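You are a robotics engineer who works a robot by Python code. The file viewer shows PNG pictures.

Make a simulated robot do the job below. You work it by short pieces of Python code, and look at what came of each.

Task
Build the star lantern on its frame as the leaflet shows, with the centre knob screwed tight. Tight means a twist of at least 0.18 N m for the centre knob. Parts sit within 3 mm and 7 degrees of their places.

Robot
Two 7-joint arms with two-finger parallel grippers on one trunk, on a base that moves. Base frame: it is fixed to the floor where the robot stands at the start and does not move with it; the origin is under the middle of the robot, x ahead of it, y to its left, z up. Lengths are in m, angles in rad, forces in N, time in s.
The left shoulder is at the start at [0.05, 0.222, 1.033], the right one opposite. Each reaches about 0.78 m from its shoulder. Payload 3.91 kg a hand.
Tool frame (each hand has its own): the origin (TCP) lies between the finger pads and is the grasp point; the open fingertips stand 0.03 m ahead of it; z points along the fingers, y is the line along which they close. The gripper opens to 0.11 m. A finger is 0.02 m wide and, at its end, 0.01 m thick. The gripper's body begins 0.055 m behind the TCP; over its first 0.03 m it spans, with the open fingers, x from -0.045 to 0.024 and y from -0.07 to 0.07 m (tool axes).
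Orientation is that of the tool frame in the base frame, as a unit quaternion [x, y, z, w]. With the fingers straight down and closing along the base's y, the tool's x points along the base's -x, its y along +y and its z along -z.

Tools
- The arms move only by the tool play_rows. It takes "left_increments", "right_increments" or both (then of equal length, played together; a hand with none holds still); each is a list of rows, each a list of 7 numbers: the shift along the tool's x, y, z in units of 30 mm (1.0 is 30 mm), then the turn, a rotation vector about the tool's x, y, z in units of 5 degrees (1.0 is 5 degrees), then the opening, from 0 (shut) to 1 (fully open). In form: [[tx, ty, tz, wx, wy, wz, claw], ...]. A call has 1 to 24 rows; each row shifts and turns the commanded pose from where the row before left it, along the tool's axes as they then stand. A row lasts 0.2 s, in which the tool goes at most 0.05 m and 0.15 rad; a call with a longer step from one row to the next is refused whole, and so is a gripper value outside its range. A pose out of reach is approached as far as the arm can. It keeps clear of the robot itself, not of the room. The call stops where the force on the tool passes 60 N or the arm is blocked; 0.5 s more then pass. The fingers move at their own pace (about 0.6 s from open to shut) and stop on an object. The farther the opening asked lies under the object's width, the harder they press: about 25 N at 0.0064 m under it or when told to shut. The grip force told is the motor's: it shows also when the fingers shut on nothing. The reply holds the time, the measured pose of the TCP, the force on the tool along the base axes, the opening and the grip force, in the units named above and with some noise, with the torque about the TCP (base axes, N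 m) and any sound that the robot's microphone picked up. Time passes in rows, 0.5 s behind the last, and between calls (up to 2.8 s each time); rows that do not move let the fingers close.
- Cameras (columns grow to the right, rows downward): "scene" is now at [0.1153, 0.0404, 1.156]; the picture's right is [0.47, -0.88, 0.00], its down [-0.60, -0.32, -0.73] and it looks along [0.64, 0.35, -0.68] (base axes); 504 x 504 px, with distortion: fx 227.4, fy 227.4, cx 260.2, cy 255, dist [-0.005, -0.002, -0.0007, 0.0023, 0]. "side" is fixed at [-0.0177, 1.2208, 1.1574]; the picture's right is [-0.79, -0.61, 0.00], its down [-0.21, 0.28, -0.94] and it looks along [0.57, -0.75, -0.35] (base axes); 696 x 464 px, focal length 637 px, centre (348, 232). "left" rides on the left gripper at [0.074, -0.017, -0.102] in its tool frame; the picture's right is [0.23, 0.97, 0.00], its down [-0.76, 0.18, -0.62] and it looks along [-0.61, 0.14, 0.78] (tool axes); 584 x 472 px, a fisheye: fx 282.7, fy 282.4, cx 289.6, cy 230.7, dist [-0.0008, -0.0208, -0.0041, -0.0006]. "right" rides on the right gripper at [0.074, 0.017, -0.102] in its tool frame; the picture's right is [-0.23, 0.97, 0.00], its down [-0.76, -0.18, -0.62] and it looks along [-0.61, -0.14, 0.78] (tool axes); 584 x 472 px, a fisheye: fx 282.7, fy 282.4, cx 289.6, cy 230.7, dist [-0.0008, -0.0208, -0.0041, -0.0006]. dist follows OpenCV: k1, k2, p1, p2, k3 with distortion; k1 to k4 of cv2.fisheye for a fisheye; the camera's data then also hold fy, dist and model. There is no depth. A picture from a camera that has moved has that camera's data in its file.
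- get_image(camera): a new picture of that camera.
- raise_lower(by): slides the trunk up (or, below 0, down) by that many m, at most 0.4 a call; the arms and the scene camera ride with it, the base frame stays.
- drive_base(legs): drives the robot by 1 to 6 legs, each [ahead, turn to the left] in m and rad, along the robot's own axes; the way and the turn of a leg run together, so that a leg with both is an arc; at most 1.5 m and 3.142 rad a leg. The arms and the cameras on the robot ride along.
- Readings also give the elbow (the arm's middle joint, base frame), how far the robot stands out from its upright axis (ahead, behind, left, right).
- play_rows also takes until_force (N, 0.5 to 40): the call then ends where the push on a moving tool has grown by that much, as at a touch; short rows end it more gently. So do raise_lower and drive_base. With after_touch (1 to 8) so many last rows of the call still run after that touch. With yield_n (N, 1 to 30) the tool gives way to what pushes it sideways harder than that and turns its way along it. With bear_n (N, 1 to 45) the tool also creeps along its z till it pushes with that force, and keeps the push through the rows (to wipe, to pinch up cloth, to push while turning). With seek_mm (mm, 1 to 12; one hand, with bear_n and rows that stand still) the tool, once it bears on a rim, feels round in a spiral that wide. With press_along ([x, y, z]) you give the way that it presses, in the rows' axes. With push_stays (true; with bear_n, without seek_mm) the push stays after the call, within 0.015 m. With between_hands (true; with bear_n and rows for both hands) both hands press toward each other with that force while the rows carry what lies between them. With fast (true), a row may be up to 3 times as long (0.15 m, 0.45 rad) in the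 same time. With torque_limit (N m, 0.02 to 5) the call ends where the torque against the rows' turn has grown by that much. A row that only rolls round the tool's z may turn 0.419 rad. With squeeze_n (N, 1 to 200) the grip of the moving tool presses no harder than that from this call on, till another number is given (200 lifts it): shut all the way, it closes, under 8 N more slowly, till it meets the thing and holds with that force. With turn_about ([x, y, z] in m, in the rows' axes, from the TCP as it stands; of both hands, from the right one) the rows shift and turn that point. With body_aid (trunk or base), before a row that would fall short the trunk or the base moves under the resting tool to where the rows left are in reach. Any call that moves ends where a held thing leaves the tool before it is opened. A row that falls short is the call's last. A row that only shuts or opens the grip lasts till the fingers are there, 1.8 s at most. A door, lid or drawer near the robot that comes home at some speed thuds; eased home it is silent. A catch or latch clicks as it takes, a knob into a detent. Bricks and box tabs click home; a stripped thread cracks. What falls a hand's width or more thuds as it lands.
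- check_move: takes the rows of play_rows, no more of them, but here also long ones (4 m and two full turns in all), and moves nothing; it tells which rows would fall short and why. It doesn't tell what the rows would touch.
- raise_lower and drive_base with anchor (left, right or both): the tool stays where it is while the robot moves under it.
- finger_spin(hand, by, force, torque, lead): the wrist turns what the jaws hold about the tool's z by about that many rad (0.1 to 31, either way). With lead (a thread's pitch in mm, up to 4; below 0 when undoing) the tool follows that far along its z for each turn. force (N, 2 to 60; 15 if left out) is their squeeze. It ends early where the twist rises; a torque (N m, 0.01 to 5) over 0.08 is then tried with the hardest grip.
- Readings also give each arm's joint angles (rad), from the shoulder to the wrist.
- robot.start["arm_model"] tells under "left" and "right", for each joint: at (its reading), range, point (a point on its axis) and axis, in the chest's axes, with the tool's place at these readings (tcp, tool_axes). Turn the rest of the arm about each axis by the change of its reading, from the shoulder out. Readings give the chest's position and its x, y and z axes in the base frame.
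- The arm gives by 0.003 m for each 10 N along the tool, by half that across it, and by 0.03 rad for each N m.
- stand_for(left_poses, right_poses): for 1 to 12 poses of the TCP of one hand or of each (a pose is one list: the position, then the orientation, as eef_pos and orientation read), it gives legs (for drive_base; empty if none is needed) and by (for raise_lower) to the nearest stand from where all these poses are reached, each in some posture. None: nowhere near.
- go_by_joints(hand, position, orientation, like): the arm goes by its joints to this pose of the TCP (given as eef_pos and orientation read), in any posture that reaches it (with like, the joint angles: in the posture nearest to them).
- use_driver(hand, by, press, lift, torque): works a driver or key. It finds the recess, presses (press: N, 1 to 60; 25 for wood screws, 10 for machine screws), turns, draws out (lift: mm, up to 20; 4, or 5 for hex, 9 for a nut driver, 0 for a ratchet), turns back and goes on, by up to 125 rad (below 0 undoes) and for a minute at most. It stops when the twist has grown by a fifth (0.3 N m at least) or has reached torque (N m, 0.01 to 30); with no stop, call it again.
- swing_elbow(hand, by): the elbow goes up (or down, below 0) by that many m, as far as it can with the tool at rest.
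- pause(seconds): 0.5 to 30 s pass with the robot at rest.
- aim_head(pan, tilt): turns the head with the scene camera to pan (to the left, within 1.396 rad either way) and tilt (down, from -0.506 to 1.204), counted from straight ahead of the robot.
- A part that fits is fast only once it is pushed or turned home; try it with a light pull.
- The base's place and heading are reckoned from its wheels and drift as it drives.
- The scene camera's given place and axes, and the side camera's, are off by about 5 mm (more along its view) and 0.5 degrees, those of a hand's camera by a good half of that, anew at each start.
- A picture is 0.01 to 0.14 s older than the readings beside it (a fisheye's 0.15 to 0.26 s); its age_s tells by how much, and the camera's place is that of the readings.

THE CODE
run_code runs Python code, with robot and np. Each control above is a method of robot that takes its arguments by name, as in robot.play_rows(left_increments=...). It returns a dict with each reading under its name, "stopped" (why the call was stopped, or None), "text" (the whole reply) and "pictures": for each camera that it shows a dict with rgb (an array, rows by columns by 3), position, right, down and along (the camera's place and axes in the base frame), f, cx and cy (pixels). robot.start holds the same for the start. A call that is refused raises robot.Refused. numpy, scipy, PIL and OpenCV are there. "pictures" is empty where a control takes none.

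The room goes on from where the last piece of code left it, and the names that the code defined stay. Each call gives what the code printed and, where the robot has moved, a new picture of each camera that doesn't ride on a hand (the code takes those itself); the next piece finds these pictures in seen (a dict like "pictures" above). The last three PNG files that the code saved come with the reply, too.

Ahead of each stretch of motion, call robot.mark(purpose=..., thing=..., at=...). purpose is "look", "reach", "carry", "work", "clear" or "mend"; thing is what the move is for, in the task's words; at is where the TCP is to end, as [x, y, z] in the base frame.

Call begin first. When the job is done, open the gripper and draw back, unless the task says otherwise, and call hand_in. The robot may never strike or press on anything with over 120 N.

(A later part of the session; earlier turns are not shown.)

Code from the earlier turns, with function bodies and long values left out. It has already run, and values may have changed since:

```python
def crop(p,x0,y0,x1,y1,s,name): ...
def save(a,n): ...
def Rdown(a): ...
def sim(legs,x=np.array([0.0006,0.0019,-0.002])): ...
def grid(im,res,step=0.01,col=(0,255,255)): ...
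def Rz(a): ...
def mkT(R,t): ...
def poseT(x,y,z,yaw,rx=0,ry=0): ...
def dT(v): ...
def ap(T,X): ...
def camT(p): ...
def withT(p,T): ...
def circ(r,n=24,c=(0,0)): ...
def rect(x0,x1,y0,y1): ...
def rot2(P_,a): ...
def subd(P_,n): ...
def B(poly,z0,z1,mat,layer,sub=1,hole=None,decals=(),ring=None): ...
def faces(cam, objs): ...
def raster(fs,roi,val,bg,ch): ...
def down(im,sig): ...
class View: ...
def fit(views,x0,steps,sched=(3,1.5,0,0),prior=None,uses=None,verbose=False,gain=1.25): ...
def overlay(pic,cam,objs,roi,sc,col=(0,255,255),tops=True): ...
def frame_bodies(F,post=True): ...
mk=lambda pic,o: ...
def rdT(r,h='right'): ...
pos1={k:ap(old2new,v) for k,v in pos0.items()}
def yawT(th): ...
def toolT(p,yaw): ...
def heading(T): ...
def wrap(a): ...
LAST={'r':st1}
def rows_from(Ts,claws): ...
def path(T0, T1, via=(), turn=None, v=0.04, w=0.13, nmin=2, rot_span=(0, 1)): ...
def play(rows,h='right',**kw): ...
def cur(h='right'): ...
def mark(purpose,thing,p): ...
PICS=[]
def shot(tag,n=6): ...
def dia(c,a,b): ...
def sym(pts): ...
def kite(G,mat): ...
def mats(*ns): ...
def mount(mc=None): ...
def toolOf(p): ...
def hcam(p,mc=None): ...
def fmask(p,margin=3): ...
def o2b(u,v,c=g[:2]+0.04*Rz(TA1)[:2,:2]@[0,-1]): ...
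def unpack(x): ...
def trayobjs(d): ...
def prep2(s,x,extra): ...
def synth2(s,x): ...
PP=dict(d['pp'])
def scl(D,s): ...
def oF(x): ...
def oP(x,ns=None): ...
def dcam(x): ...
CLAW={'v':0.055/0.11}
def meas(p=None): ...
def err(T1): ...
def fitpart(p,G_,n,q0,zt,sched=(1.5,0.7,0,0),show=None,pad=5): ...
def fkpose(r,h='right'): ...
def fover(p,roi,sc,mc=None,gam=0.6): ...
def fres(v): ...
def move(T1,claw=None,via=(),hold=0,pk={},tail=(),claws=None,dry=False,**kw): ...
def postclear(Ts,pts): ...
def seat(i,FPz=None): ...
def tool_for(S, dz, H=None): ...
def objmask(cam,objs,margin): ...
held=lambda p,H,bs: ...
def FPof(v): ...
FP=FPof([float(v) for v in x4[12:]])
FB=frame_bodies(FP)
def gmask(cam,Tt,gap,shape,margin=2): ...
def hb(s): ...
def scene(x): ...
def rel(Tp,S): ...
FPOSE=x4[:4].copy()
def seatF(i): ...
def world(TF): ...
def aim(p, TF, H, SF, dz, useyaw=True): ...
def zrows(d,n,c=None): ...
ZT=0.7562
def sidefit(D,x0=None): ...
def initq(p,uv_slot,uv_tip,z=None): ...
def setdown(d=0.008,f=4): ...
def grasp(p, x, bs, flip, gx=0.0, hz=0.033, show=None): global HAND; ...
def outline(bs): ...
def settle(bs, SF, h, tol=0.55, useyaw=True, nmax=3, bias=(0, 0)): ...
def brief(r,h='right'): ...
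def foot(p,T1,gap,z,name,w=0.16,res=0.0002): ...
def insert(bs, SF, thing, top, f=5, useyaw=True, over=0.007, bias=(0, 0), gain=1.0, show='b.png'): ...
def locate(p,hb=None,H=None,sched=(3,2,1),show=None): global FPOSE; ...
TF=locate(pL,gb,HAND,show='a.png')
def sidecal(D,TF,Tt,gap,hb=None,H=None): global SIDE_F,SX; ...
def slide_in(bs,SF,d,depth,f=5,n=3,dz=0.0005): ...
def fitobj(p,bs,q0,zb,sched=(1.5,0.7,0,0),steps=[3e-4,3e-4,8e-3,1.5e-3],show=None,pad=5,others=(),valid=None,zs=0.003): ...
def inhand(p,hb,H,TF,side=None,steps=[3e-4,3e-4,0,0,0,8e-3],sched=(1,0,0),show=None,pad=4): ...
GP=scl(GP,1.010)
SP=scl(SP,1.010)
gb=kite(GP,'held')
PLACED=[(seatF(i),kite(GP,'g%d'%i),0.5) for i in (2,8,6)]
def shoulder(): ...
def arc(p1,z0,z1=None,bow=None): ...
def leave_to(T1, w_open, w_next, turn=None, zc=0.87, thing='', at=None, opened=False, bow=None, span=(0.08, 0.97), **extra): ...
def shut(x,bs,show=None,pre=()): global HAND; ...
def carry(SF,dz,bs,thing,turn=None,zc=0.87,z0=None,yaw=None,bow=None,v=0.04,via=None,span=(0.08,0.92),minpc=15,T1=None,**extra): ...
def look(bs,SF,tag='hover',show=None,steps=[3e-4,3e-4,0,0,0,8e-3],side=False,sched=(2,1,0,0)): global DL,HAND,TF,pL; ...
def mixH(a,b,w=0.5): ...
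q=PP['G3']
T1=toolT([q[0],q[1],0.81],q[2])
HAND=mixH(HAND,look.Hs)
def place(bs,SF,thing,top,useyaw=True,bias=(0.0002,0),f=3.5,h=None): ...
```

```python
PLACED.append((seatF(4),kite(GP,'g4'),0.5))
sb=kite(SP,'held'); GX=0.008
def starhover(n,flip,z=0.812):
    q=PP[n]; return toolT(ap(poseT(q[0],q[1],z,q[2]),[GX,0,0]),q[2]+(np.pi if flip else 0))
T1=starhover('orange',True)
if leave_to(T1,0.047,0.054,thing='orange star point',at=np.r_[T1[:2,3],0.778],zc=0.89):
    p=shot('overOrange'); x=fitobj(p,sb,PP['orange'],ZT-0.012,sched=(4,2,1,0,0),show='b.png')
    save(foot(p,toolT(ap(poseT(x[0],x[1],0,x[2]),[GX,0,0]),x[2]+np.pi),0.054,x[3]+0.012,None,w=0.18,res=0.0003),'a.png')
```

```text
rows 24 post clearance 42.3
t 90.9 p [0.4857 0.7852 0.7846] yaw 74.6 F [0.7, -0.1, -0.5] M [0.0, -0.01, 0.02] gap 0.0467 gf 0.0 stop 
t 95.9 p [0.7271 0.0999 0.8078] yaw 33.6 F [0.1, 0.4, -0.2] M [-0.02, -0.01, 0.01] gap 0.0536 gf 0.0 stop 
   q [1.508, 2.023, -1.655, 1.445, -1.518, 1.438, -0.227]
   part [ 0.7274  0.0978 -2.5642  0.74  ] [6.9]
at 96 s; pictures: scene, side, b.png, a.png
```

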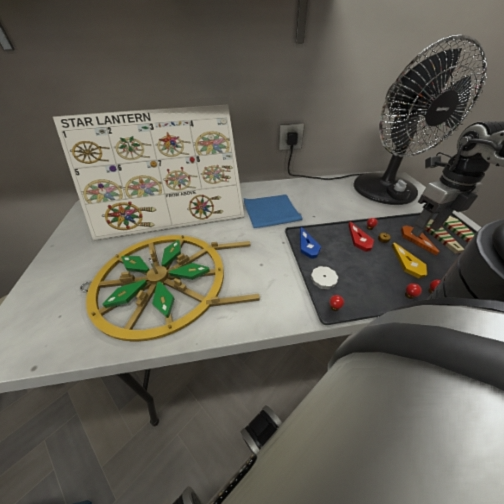

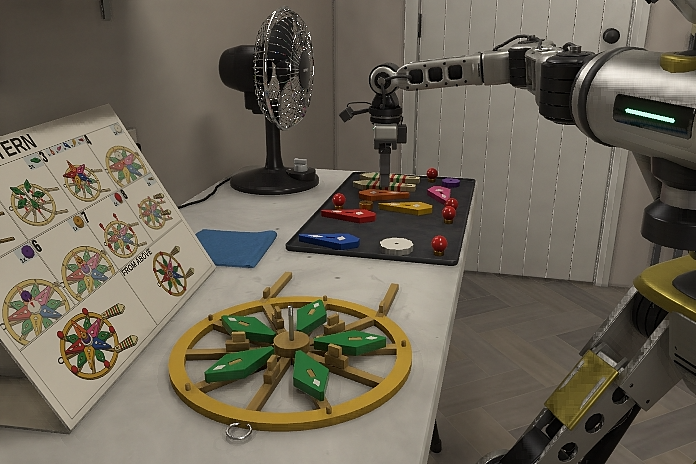

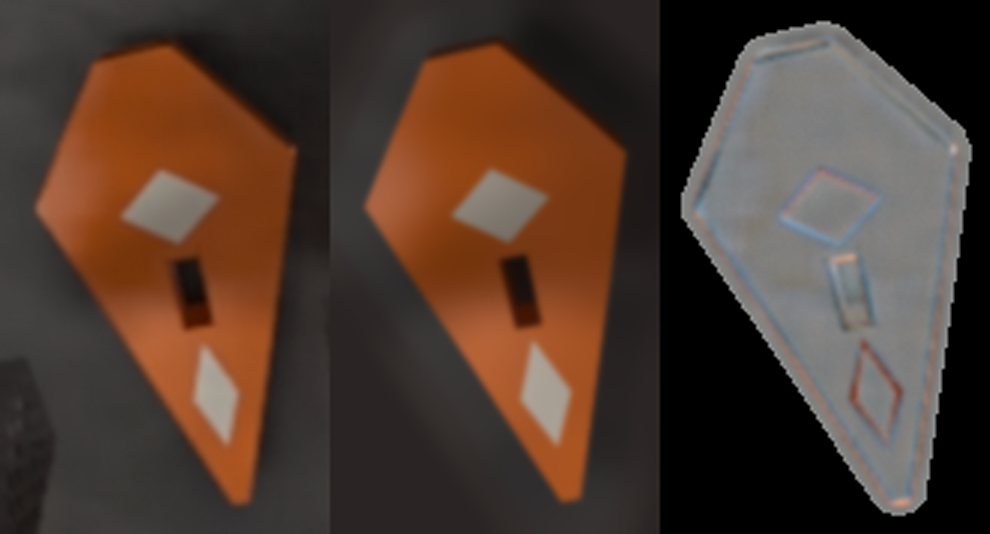

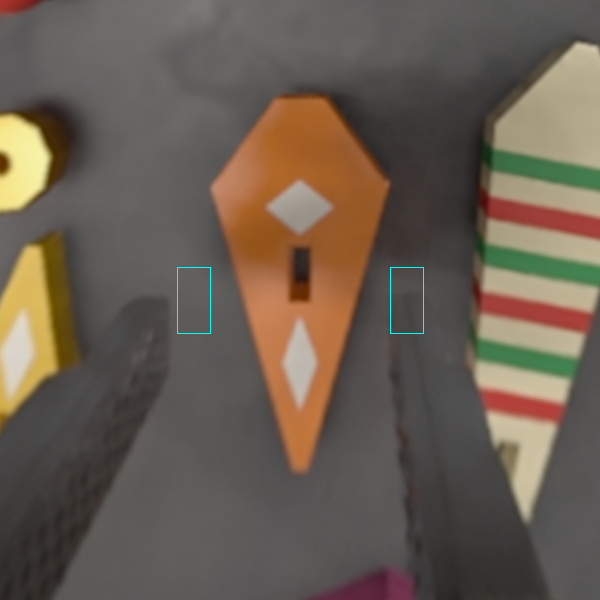

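```python
pO=p; xO=x; p1_=[q_ for q_ in PICS if q_['tag']=='overG1'][0]
xg=fitobj(p1_,gb,[0.6951,0.3244,3.137],0.7416,sched=(1,0,0,0))
xb=fitobj(p1_,kite(SP,'b'),PP['blue'],xg[3],sched=(2,1,0,0),steps=[3e-4,3e-4,8e-3,0])
sk=[k for k in SP if k!='t']
def SPof(v): d=dict(SP); d.update(zip(sk,v)); return d
c1=hcam(p1_); c2=hcam(pO); dd=np.r_[xO[:2],xO[3]+0.012]-c2['position']; dd/=dd[2]
v1=View(p1_,lambda x:(c1,[(poseT(x[0],x[1],xg[3],x[2]),kite(SPof(x[7:]),'b'),0)]),1.0,valid=fmask(p1_),pad=5)
v2=View(pO,lambda x:(c2,[(poseT(x[3]+dd[0]*x[6],x[4]+dd[1]*x[6],xO[3]+x[6],x[5]),kite(SPof(x[7:]),'b'),0)]),1.0,valid=fmask(pO),pad=5)
n=7+len(sk); x=fit([v1,v2],np.r_[xb[:3],xO[:3],0,[SP[k] for k in sk]],[3e-4,3e-4,8e-3]*2+[1.5e-3]+[3e-4]*len(sk),sched=(0.5,0,0,0,0,0),uses=[set(range(3))|set(range(7,n)),set(range(3,n))],gain=1.15)
print(fit.rms,x[:7]); print({k:round(SP[k]*1000,1) for k in sk}); print({k:round(float(v)*1000,1) for k,v in zip(sk,x[7:])})
SP=SPof([float(v) for v in x[7:]]); sb=kite(SP,'held'); PP['blue']=x[:3].copy()
save(v2.show(x,2),'a.png')
x=fitobj(pO,sb,xO,xO[3],sched=(1,0,0))
```

```text
part [0.6958 0.3242 3.1364 0.7401] [5.1]
   part [0.6566 0.3847 0.3872 0.7401] [8.4]
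[4.6, 5.0] [ 0.6566  0.3846  0.3861  0.7271  0.0976 -2.5637  0.0017]
{'a': np.float64(58.2), 'aw': np.float64(2.3), 'c': np.float64(-26.3), 'w': np.float64(26.8), 'b': np.float64(-52.8), 'bw': np.float64(7.0), 'sl': np.float64(16.8), 'sw': np.float64(5.6), 'd': np.float64(26.5), 'da': np.float64(14.7), 'db': np.float64(5.9), 'e': np.float64(-20.0), 'ea': np.float64(8.2), 'eb': np.float64(10.1)}
{'a': 58.2, 'aw': 2.0, 'c': -26.1, 'w': 26.3, 'b': -52.3, 'bw': 7.2, 'sl': 16.3, 'sw': 6.3, 'd': 26.2, 'da': 14.3, 'db': 5.2, 'e': -20.1, 'ea': 8.2, 'eb': 10.3}
   part [ 0.7278  0.0979 -2.5638  0.7416] [5.0]
at 96 s; pictures: a.png
```

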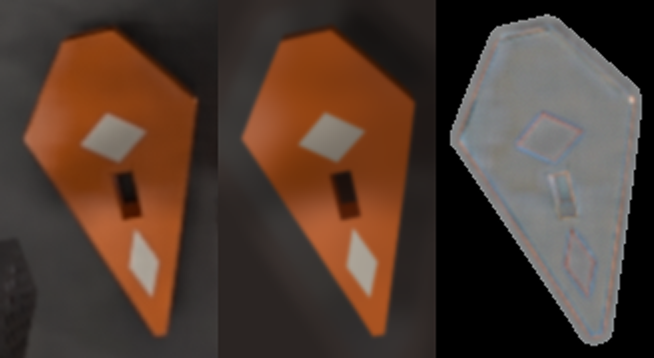

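```python
grasp(pO,x,sb,True,gx=GX,hz=0.0345,show='a.png')
def chk(Ts,rows):
    if len(rows)>24: rows=rows_from(Ts[:-1:2]+Ts[-1:],[rows[-1][6]]*24)
    return robot.check_move(right_increments=rows)['text']
def fitrows(T1,via,turn,span,v):
    # slowest turn rate that still fits one call
    for w in (0.13,0.145,0.16,0.18,0.2,0.23,0.26,0.3):
        pk=dict(turn=turn,rot_span=span,v=v,w=w); Ts,rows=move(T1,via=via,hold=1,pk=pk,dry=True)
        if len(rows)<=24: break
        if w>0.2: v=min(v*1.1,0.055)
    a=np.array(rows); fast=bool(np.linalg.norm(a[:,3:6],axis=1).max()*np.deg2rad(5)>0.149 or np.linalg.norm(a[:,:3],axis=1).max()*0.03>0.0495)
    return pk,Ts,rows,({'fast':True} if fast else {})
def carry(SF,dz,bs,thing,turn=None,zc=0.88,z0=None,yaw=None,bow=None,v=0.04,span=(0.08,0.90),minpc=15,out=0.0,off=0.0,T1=None,go=True):
    S=poseT(*FPOSE)@SF@dT(np.array([off,0,0,0,0,0]))
    if T1 is None:
        T1=tool_for(S,dz)
        if yaw is not None: R=Rdown(yaw); T1=mkT(R,S[:3,3]+[0,0,dz]-R@HAND[:3,3])
    via=arc(T1[:3,3]+S[:3,0]*out,zc if z0 is None else z0,zc,bow=bow)
    pk,Ts,rows,ex=fitrows(T1,via,turn,span,v); pc=postclear(Ts,ap(HAND,outline(bs))); t=chk(Ts,rows)
    print('   rows',len(rows),pk['w'],ex,'post clearance',pc,t if 'every row is in' not in t else '')
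    if 'every row is in reach' not in t or pc<minpc or not go: return None
    mark('carry',thing,T1[:3,3]-[0,0,dz]); r=move(T1,via=via,hold=1,pk=pk,**ex); print('   q',r['right_joint angles']); return r
def leave_to(T1,w_open,w_next,turn=None,zc=0.87,z1=None,thing='',at=None,opened=False,bow=None,span=(0.08,0.97),v=0.042,minpc=15,force=False,**extra):
    M=meas()
    def cl(Ts):
        d=np.array([np.linalg.norm(T[:3,3]-M[:3,3]) for T in Ts]); return (w_open+(w_next-w_open)*np.clip((d-0.05)/0.15,0,1))/0.11
    via=arc(T1[:3,3],zc,z1,bow=bow); pk,Ts,rows,ex=fitrows(T1,via,turn,span,v); pc=postclear(Ts,np.zeros((1,3))); t=chk(Ts,rows)
    print('   rows',len(rows),pk['w'],ex,'post clearance',pc,t if 'every row is in' not in t else '')
    if ('every row is in reach' not in t and not force) or pc<minpc: return None
    if not opened:
        mark('clear',leave_to.thing,M[:3,3]+[0,0,0.03]); CLAW['v']=w_open/0.11; play([[0,0,0,0,0,0,CLAW['v']]])
    mark('reach',thing,T1[:3,3] if at is None else at); leave_to.thing=thing
    r=move(T1,claw=w_next/0.11,via=via,claws=cl,hold=1,pk=pk,**ex,**extra); print('   q',r['right_joint angles']); return r
leave_to.thing='orange star point'
carry(seatF(3),0.023,sb,'orange star point',turn=np.deg2rad(186),zc=0.90,z0=0.88,out=0.03,off=0.003,go=False)
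```

```text
t 98.2 p [0.7222 0.096  0.7743] yaw 33.5 F [-0.2, 1.2, -0.5] M [-0.02, 0.0, -0.03] gap 0.0366 gf 24.4 stop 
   part [ 0.7282  0.0989 -2.57    0.743 ] [5.1]
   in hand [ 7.41 -0.53 33.33] -179.33
   rows 24 0.2 {'fast': True} post clearance 14.5
at 98 s; pictures: scene, side, a.png
```

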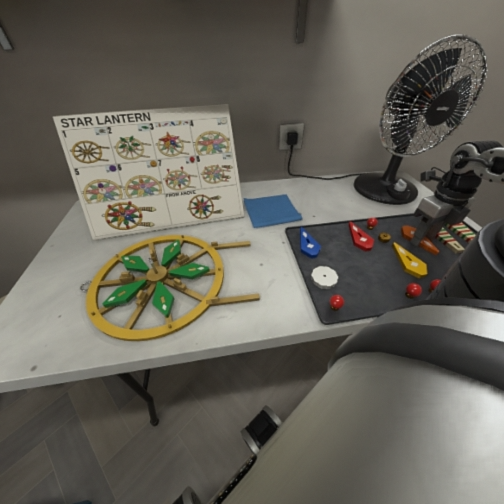

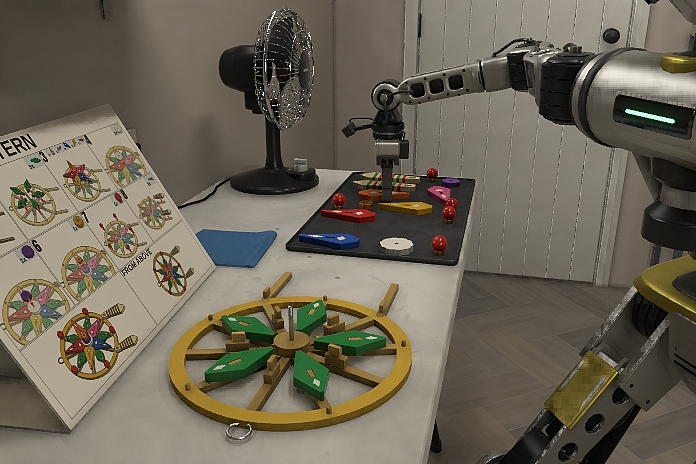

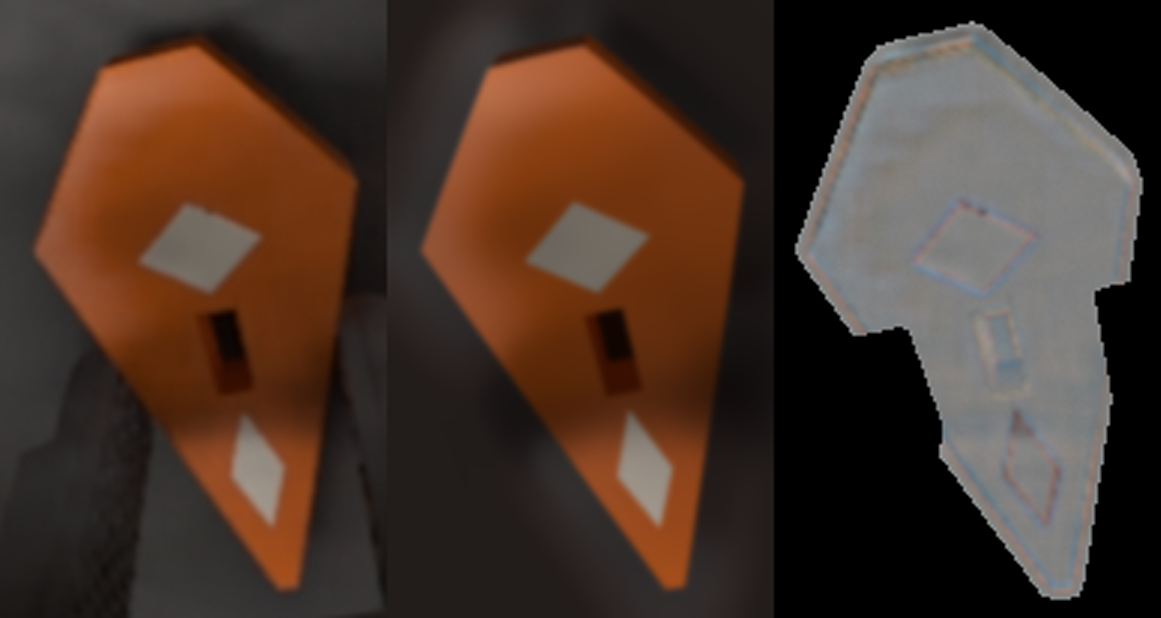

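```python
if carry(seatF(3),0.023,sb,'orange star point',turn=np.deg2rad(186),zc=0.90,z0=0.88,out=0.03,off=0.003,minpc=13):
    look(sb,seatF(3),show='b.png',side=True); crop(pL,0,0,584,300,2.2,'a.png')
    H4=inhand(pL,sb,HAND,TF,side=DL,steps=[3e-4,3e-4,8e-4,0.02,0.015,8e-3],sched=(0,0,0)); print(rel(toolOf(pL)@H4,TF@seatF(3)))
```

```text
rows 24 0.2 {'fast': True} post clearance 14.5 
t 103.2 p [0.52   0.7523 0.8172] yaw -140.2 F [0.8, -0.9, -0.8] M [0.02, 0.02, 0.0] gap 0.0366 gf 24.9 stop 
   q [1.466, 0.298, -1.454, 1.007, -1.696, 1.585, -2.194]
   frame [ 0.4679  0.7083  0.7467 -1.2102 -0.0025  0.0002] [12.1] 1
   in hand change [ 0.   -0.03  0.  ] [0.  0.  0.1] [7.3]
   off seat [-2.78  0.55 26.71] [0.38 0.22 0.45]
   side: frame at [ 0.4512  0.7213  0.7535 -1.1825] [23.4]
   in hand change [ 0.02 -0.01 -0.11] [ 0.    0.   -0.03] [6.9, 38.2]
   with side [-2.75  0.54 26.6 ] [0.38 0.22 0.42]
   in hand change [-0.09 -0.03 -0.25] [-0.05  0.54 -0.05] [6.6, 37.6]
(array([-2.87,  0.52, 26.46]), array([0.33, 0.76, 0.4 ]))
at 103 s; pictures: scene, side, b.png, a.png
```

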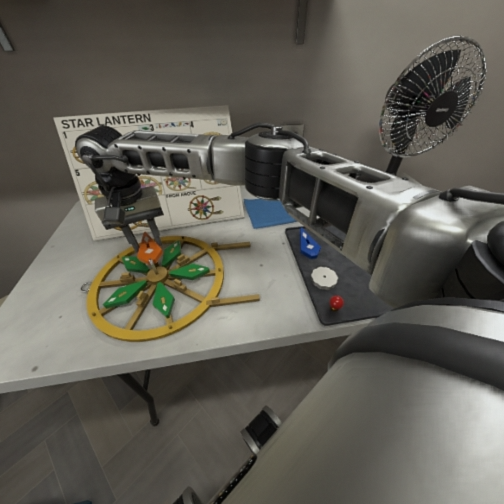

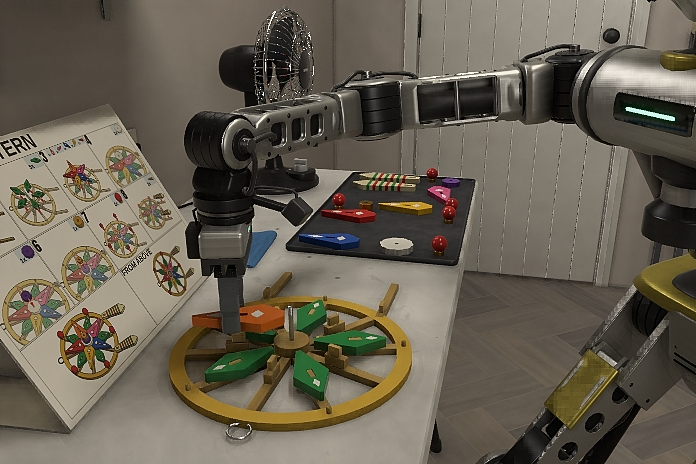

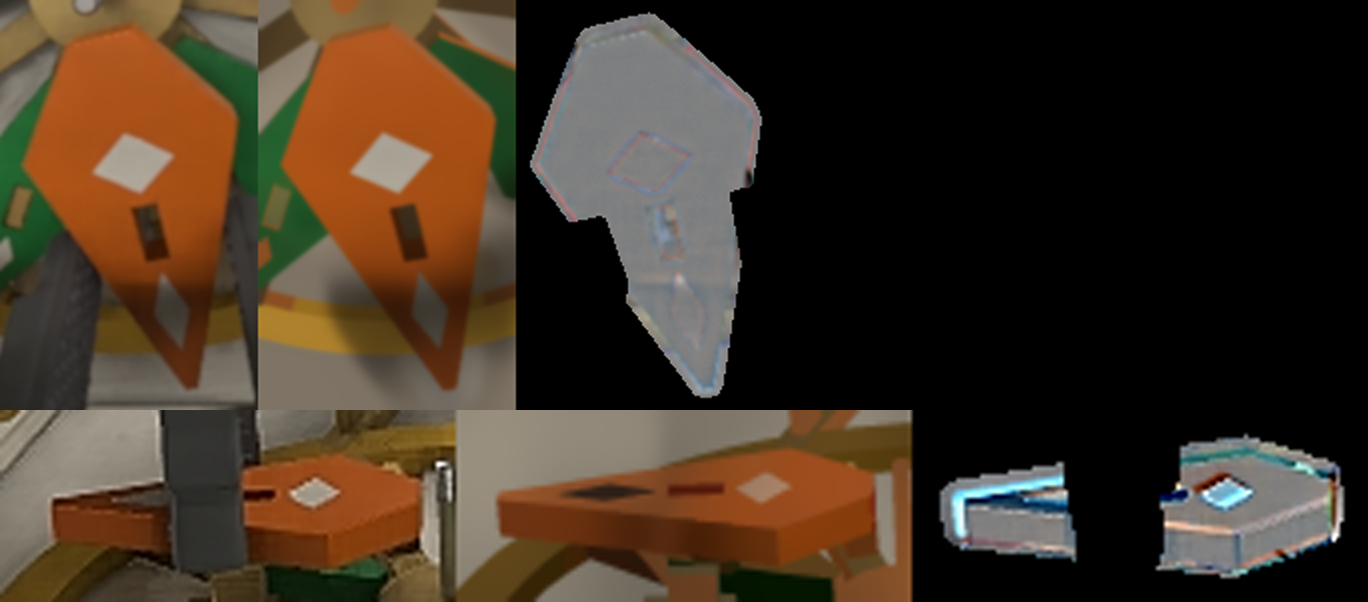

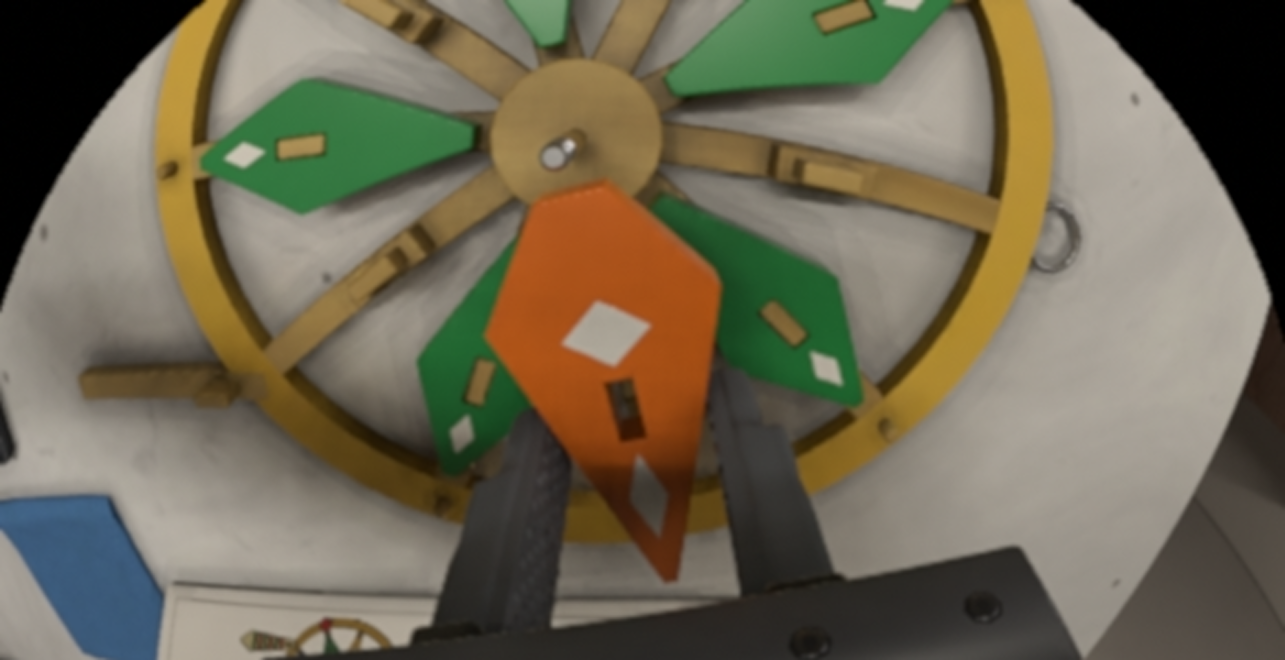

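```python
move(aim(pL,TF,HAND,seatF(3),0.017),pk=dict(v=0.004),hold=1); e,a=look(sb,seatF(3),'low',side=True,show='a.png')
```

```text
t 104.5 p [0.5219 0.7548 0.808 ] yaw -140.6 F [-0.2, 1.2, -0.6] M [-0.04, -0.01, 0.06] gap 0.0365 gf 25.0 stop 
   frame [ 0.4684  0.7094  0.7493 -1.207  -0.0002 -0.0002] [12.1] 1
   in hand change [ 0.02 -0.    0.  ] [0.   0.   0.03] [5.6]
   off seat [-0.33 -0.55 15.88] [ 0.17 -0.28 -0.07]
   side: frame at [ 0.4512  0.7212  0.7535 -1.1827] [22.5]
   in hand change [-0.01  0.01  0.02] [0. 0. 0.] [5.6, 24.8]
   with side [-0.35 -0.54 15.9 ] [ 0.17 -0.28 -0.07]
at 105 s; pictures: scene, side, a.png
```

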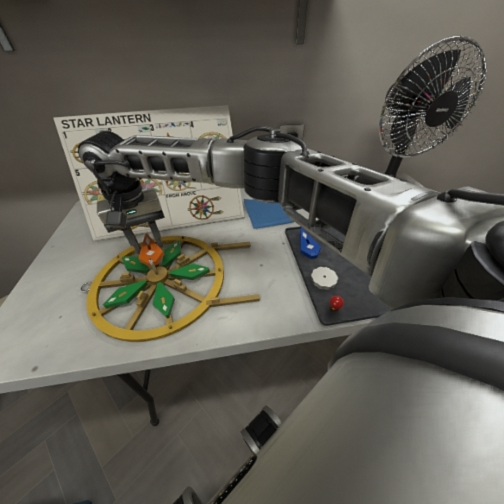

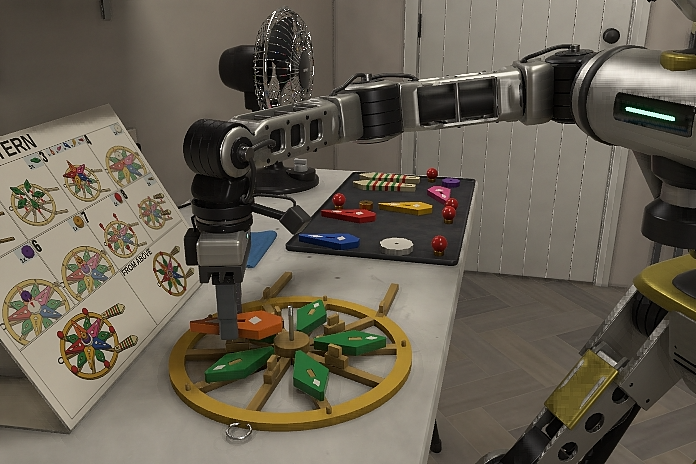

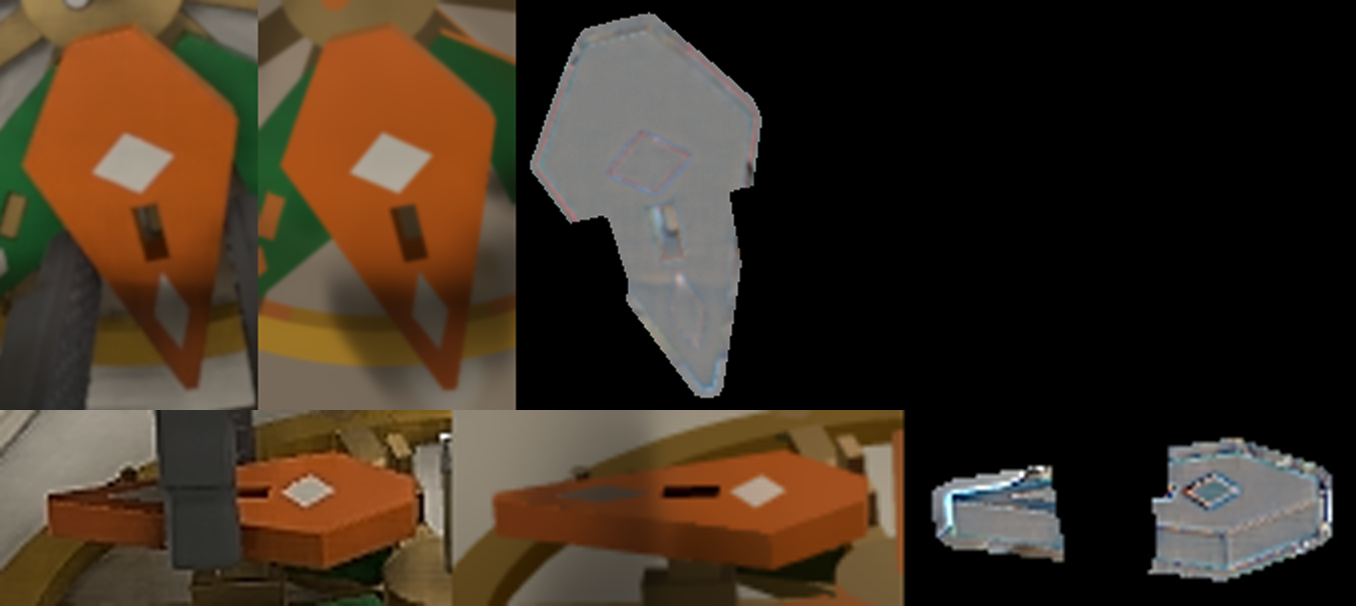

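```python
e,a=insert(sb,seatF(3),'orange star point',0.0135,f=3.5,bias=(0.0002,0))
```

```text
t 106.8 p [0.5226 0.756  0.7941] yaw -140.6 F [-0.8, 0.3, 0.7] M [-0.04, 0.0, 0.02] gap 0.0365 gf 25.0 stop stopped in row 9 (right hand): the force on the tool changed by as much as was asked; the comma
   frame [ 0.47    0.7096  0.7504 -1.2118 -0.0006  0.0001] [12.1] 1
   in hand change [ 0.01 -0.02  0.  ] [ 0.    0.   -0.05] [6.7]
   off seat [ 0.58 -0.11 -0.2 ] [ 0.15 -0.2   0.06]
at 107 s; pictures: scene, side, b.png
```

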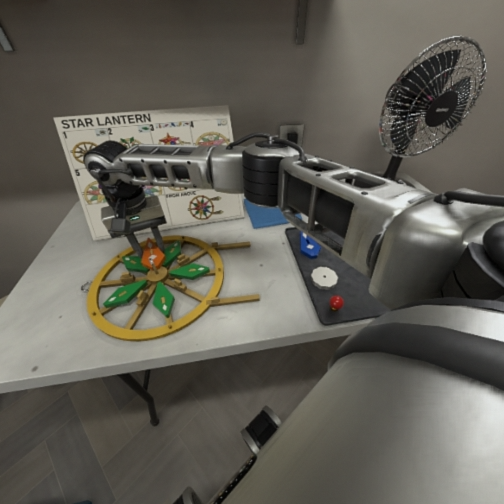

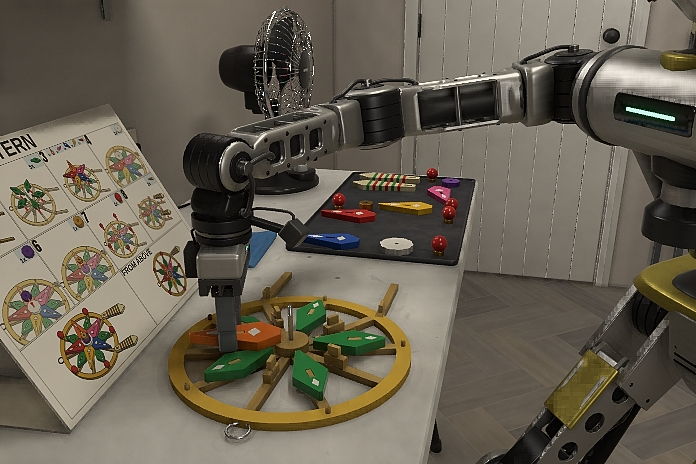

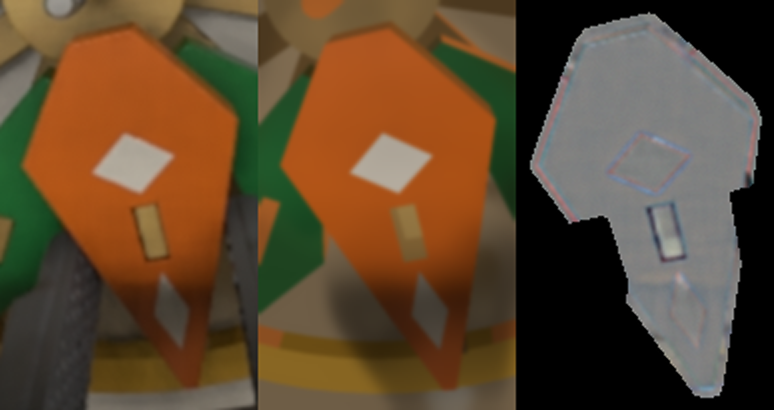

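```python
def filled(G_,mat):
    b=kite(G_,mat)[0]; b['hole']=None; b['decals']=list(b['decals'])+[(rect(-0.0075,0.0075,-0.0026,0.0026),'tabtop')]; return [b]
DONE={}
def record(i,mat,T=None):
    global FB,PLACED
    T=seatF(i) if T is None else T
    DONE[i]=(T,filled(GP if i%2==0 else SP,mat),0.5 if i%2==0 else 1.5)
    FB=[b for b in frame_bodies(FP) if not any(b['mat']=='tab%d'%j and (j%2==0 or b['layer']==3) for j in DONE if isinstance(j,int))]
    PLACED=list(DONE.values())
for i in (0,2,4,6,8): record(i,'pg')
record(3,'orange')
def fitrows(T1,via,turn,span,v):
    for w in (0.13,0.145,0.16,0.18,0.2,0.23,0.26,0.3):
        pk=dict(turn=turn,rot_span=span,v=v,w=w); Ts,rows=move(T1,via=via,hold=2,pk=pk,dry=True)
        if len(rows)<=24: break
        if w>0.15: v=min(v*1.04,0.052)
    a=np.array(rows); fast=bool(np.linalg.norm(a[:,3:6],axis=1).max()*np.deg2rad(5)>0.149 or np.linalg.norm(a[:,:3],axis=1).max()*0.03>0.0495)
    return pk,Ts,rows,({'fast':True} if fast else {})
_move=move
def move(T1,**kw):
    if kw.get('hold')==1 and 'w' in kw.get('pk',{}) and 'rot_span' in kw['pk']: kw['hold']=2
    return _move(T1,**kw)
T1=starhover('pink',False)
if leave_to(T1,0.044,0.054,thing='pink star point',at=np.r_[T1[:2,3],0.778],zc=0.90,z1=0.88,v=0.045):
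    p=shot('overPink'); x=fitobj(p,sb,PP['pink'],ZT-0.012,sched=(4,2,1,0,0))
    save(foot(p,toolT(ap(poseT(x[0],x[1],0,x[2]),[GX,0,0]),x[2]),0.054,x[3]+0.012,None,w=0.18,res=0.0003),'a.png')
```

```text
rows 23 0.13 {} post clearance 58.9 
t 107.4 p [0.5224 0.7557 0.794 ] yaw -140.7 F [-0.1, -0.3, 0.2] M [-0.01, -0.03, -0.02] gap 0.0436 gf 0.0 stop 
t 112.2 p [0.6216 0.0381 0.8081] yaw 129.8 F [0.6, -0.2, 1.2] M [-0.01, 0.0, 0.02] gap 0.0537 gf 0.1 stop 
   q [1.574, 2.419, -1.702, 1.763, -1.599, 1.449, -1.979]
   part [0.6254 0.0251 2.2698 0.7445] [6.1]
at 112 s; pictures: scene, side, a.png
```

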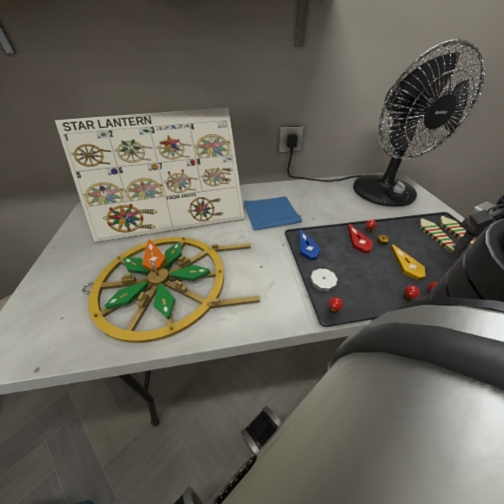

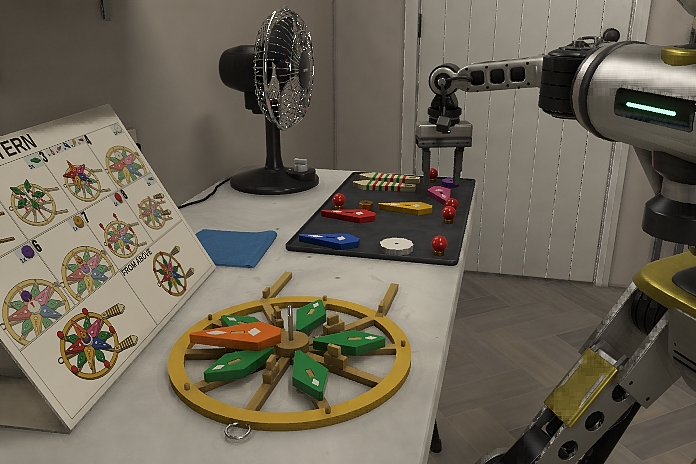

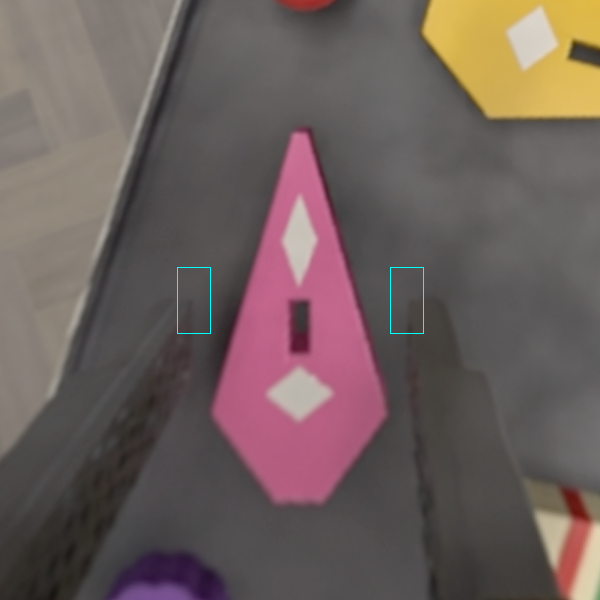

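```python
BEADS={k:pos1[k][:2].copy() for k in ('B1','B2','B3','B4','B5')}
def postclear(Ts,pts):
    c=FPOSE[:2]; top=FPOSE[2]+0.059; best=9; bb=9
    fing=np.array([[x,y,z] for x in(-0.01,0.01) for y in(-0.04,-0.025,0.025,0.04) for z in (0.03,0.0)]); pts=np.vstack([pts,fing])
    for A,B_ in zip(Ts[:-1],Ts[1:]):
        for t in np.linspace(0,1,6):
            X=ap(A,pts)*(1-t)+ap(B_,pts)*t; best=min(best,np.hypot(np.linalg.norm(X[:,:2]-c,axis=1),np.maximum(X[:,2]-top,0)).min())
            for b in BEADS.values(): bb=min(bb,np.linalg.norm(X-np.r_[b,0.762],axis=1).min()-0.013)
    if bb<0.02: print('   nearest bead on the tray',round(bb*1000,1))
    return round(best*1000,1)
grasp(p,x,sb,False,gx=GX,hz=0.035)
if abs(LAST['r']['right_finger_gap']-0.0366)<0.003 and carry(seatF(1),0.023,sb,'pink star point',turn=np.deg2rad(-163),zc=0.88,z0=0.89,out=0.03,off=0.004,minpc=13):
    look(sb,seatF(1),show='b.png'); crop(pL,0,0,584,300,2.2,'a.png')
```

```text
t 114.4 p [0.6192 0.0348 0.7774] yaw 130.3 F [0.5, -0.6, 0.3] M [0.02, 0.01, 0.0] gap 0.0371 gf 25.0 stop 
   part [0.6263 0.0248 2.2666 0.7428] [5.6]
   in hand [-9.78 -0.1  35.67] 0.39
   rows 23 0.18 {'fast': True} post clearance 15.5 
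t 119.1 p [0.5321 0.6667 0.8228] yaw -33.0 F [0.8, 0.4, 0.4] M [-0.01, 0.03, 0.01] gap 0.0371 gf 25.0 stop 
   q [1.368, 0.611, -1.354, 1.456, -1.747, 1.651, 2.337]
   frame [ 0.467   0.7097  0.7499 -1.2109  0.0016  0.0017] [10.3] 2
   in hand change [0.05 0.14 0.  ] [ 0.    0.   -0.14] [9.0]
   off seat [ 5.48  0.47 25.05] [-0.35  0.12 -0.23]
at 119 s; pictures: scene, side, b.png, a.png
```

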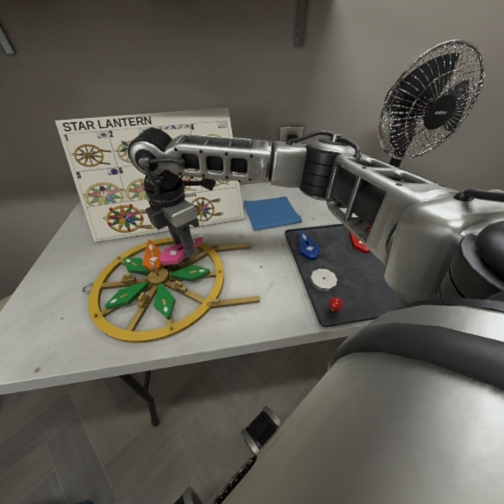

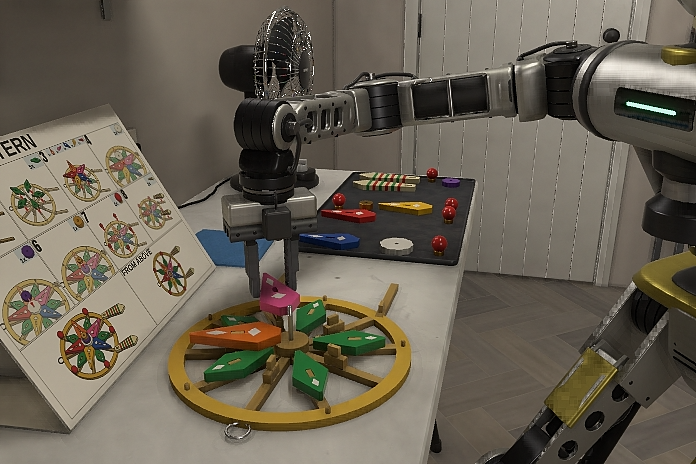

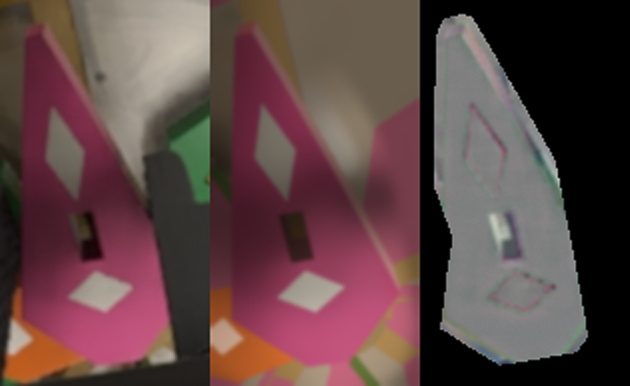

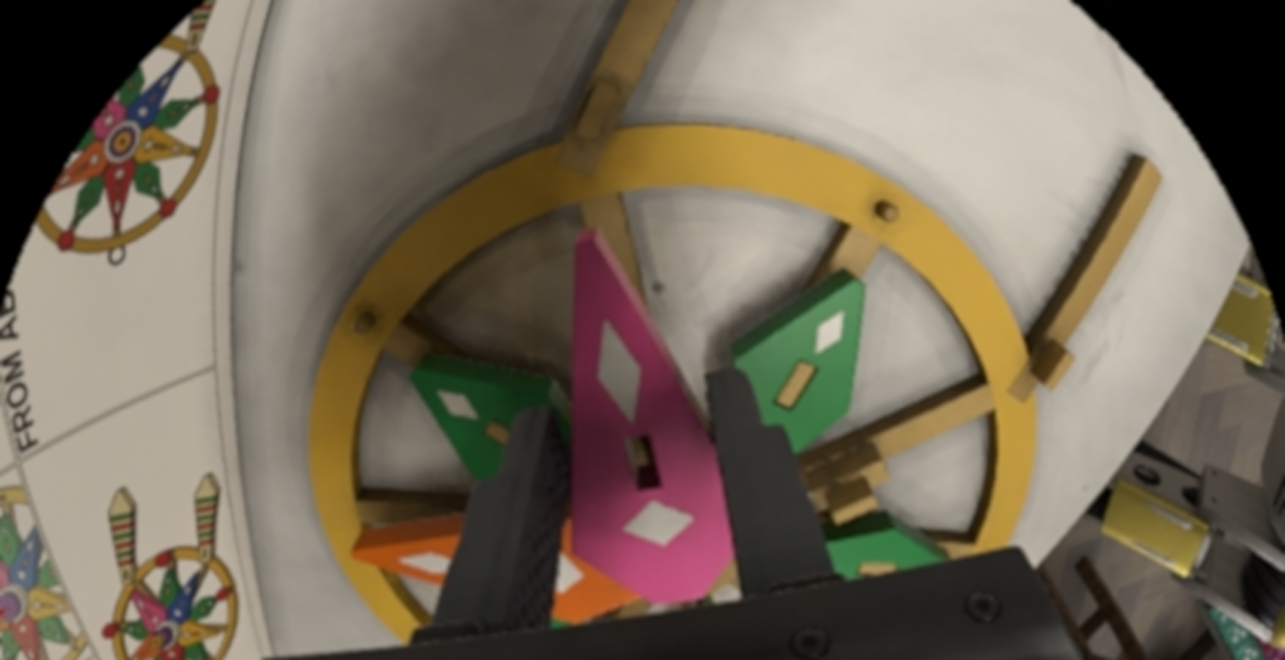

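```python
move(aim(pL,TF,HAND,seatF(1)@dT(np.array([0.0003,0,0,0,0,0])),0.017),pk=dict(v=0.004),hold=1); e,a=look(sb,seatF(1),'low',side=True,show='a.png')
HAND=mixH(HAND,look.Hs)
if np.abs(e[:2]).max()<2.6: e,a=insert(sb,seatF(1),'pink star point',0.0135,f=3.5,bias=(0.0003,0))
```

```text
t 120.2 p [0.5261 0.6688 0.814 ] yaw -32.5 F [-0.1, 0.5, 0.3] M [0.0, 0.01, 0.0] gap 0.0371 gf 25.1 stop 
   frame [ 0.4649  0.7116  0.7485 -1.2083  0.0004  0.0004] [10.3] 1
   in hand change [-0. -0.  0.] [ 0.    0.   -0.01] [8.1]
   off seat [ 1.59 -1.96 17.61] [-0.3   0.13  0.32]
   side: frame at [ 0.452   0.7214  0.7535 -1.1857] [22.6]
   in hand change [-0.49  0.14 -0.62] [ 0.    0.   -0.02] [8.0, 31.3]
   with side [ 1.1  -1.83 17.  ] [-0.3   0.13  0.29]
t 122.6 p [0.5264 0.6719 0.797 ] yaw -33.0 F [-0.4, 0.7, -0.8] M [-0.01, 0.01, 0.0] gap 0.0371 gf 25.3 stop stopped in row 9 (right hand): the force on the tool changed by as much as was asked; the comma
   frame [ 0.4659  0.7103  0.75   -1.2094  0.001  -0.    ] [10.8] 0
   in hand change [-0.   -0.03  0.  ] [0.   0.   0.05] [6.1]
   off seat [-0.42  0.2  -0.07] [-0.26  0.14 -0.19]
at 123 s; pictures: scene, side, a.png, b.png
```

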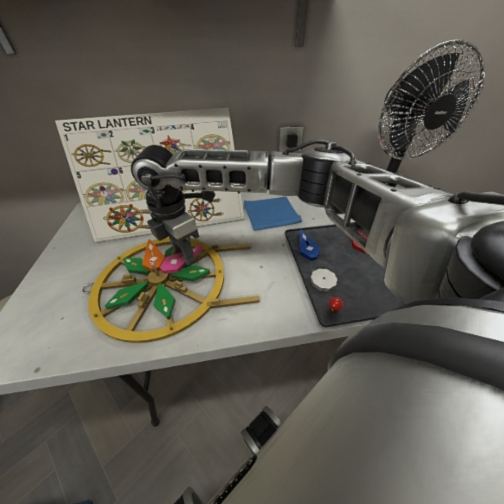

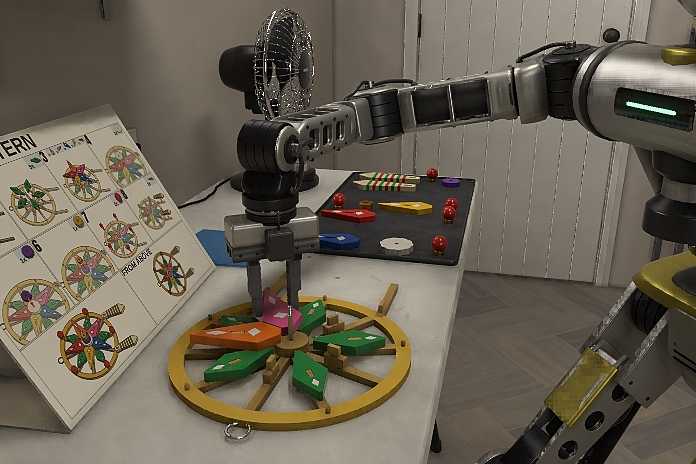

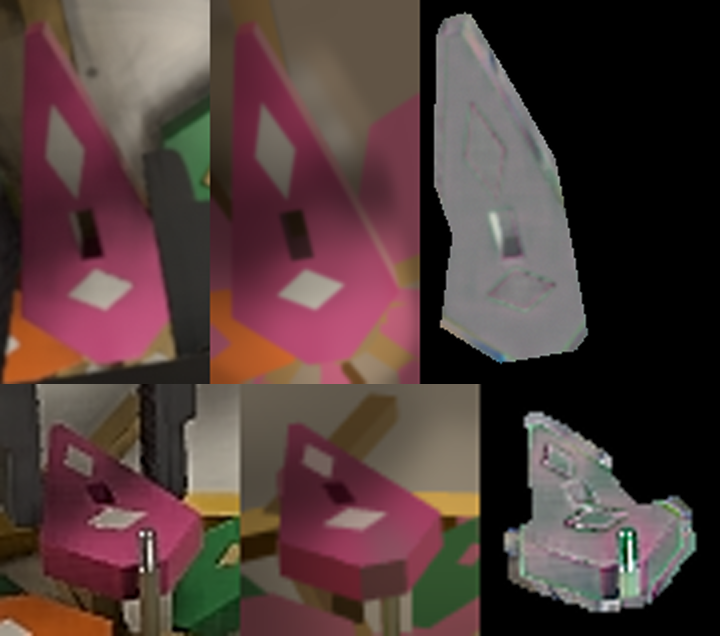

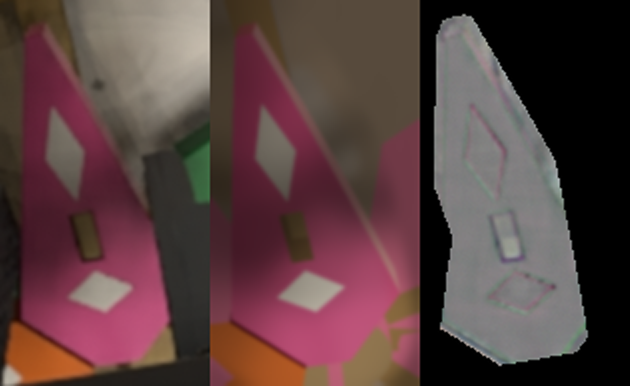

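```python
record(1,'pink')
T1=starhover('blue',False)
if leave_to(T1,0.044,0.050,thing='blue star point',at=np.r_[T1[:2,3],0.778],zc=0.87,z1=0.86,v=0.04):
    p=shot('overBlue'); x=fitobj(p,sb,PP['blue'],ZT-0.012,sched=(4,2,1,0,0))
    T1=toolT(ap(poseT(x[0],x[1],0,x[2]),[GX,0,0]),x[2]); save(foot(p,T1,0.050,x[3]+0.006,None,w=0.18,res=0.0003),'a.png')
```

```text
rows 14 0.13 {} post clearance 67.9 
t 123.1 p [0.5263 0.6719 0.7969] yaw -33.0 F [0.0, 0.0, 0.1] M [0.0, -0.04, 0.03] gap 0.0439 gf 0.1 stop 
t 126.2 p [0.6652 0.388  0.8115] yaw 22.4 F [0.2, -1.2, -0.2] M [0.0, -0.01, 0.02] gap 0.0496 gf 0.0 stop 
   q [1.196, 1.527, -1.292, 1.826, -1.609, 1.48, 0.848]
   part [0.6508 0.3853 0.3838 0.743 ] [6.3]
at 126 s; pictures: scene, side, a.png
```

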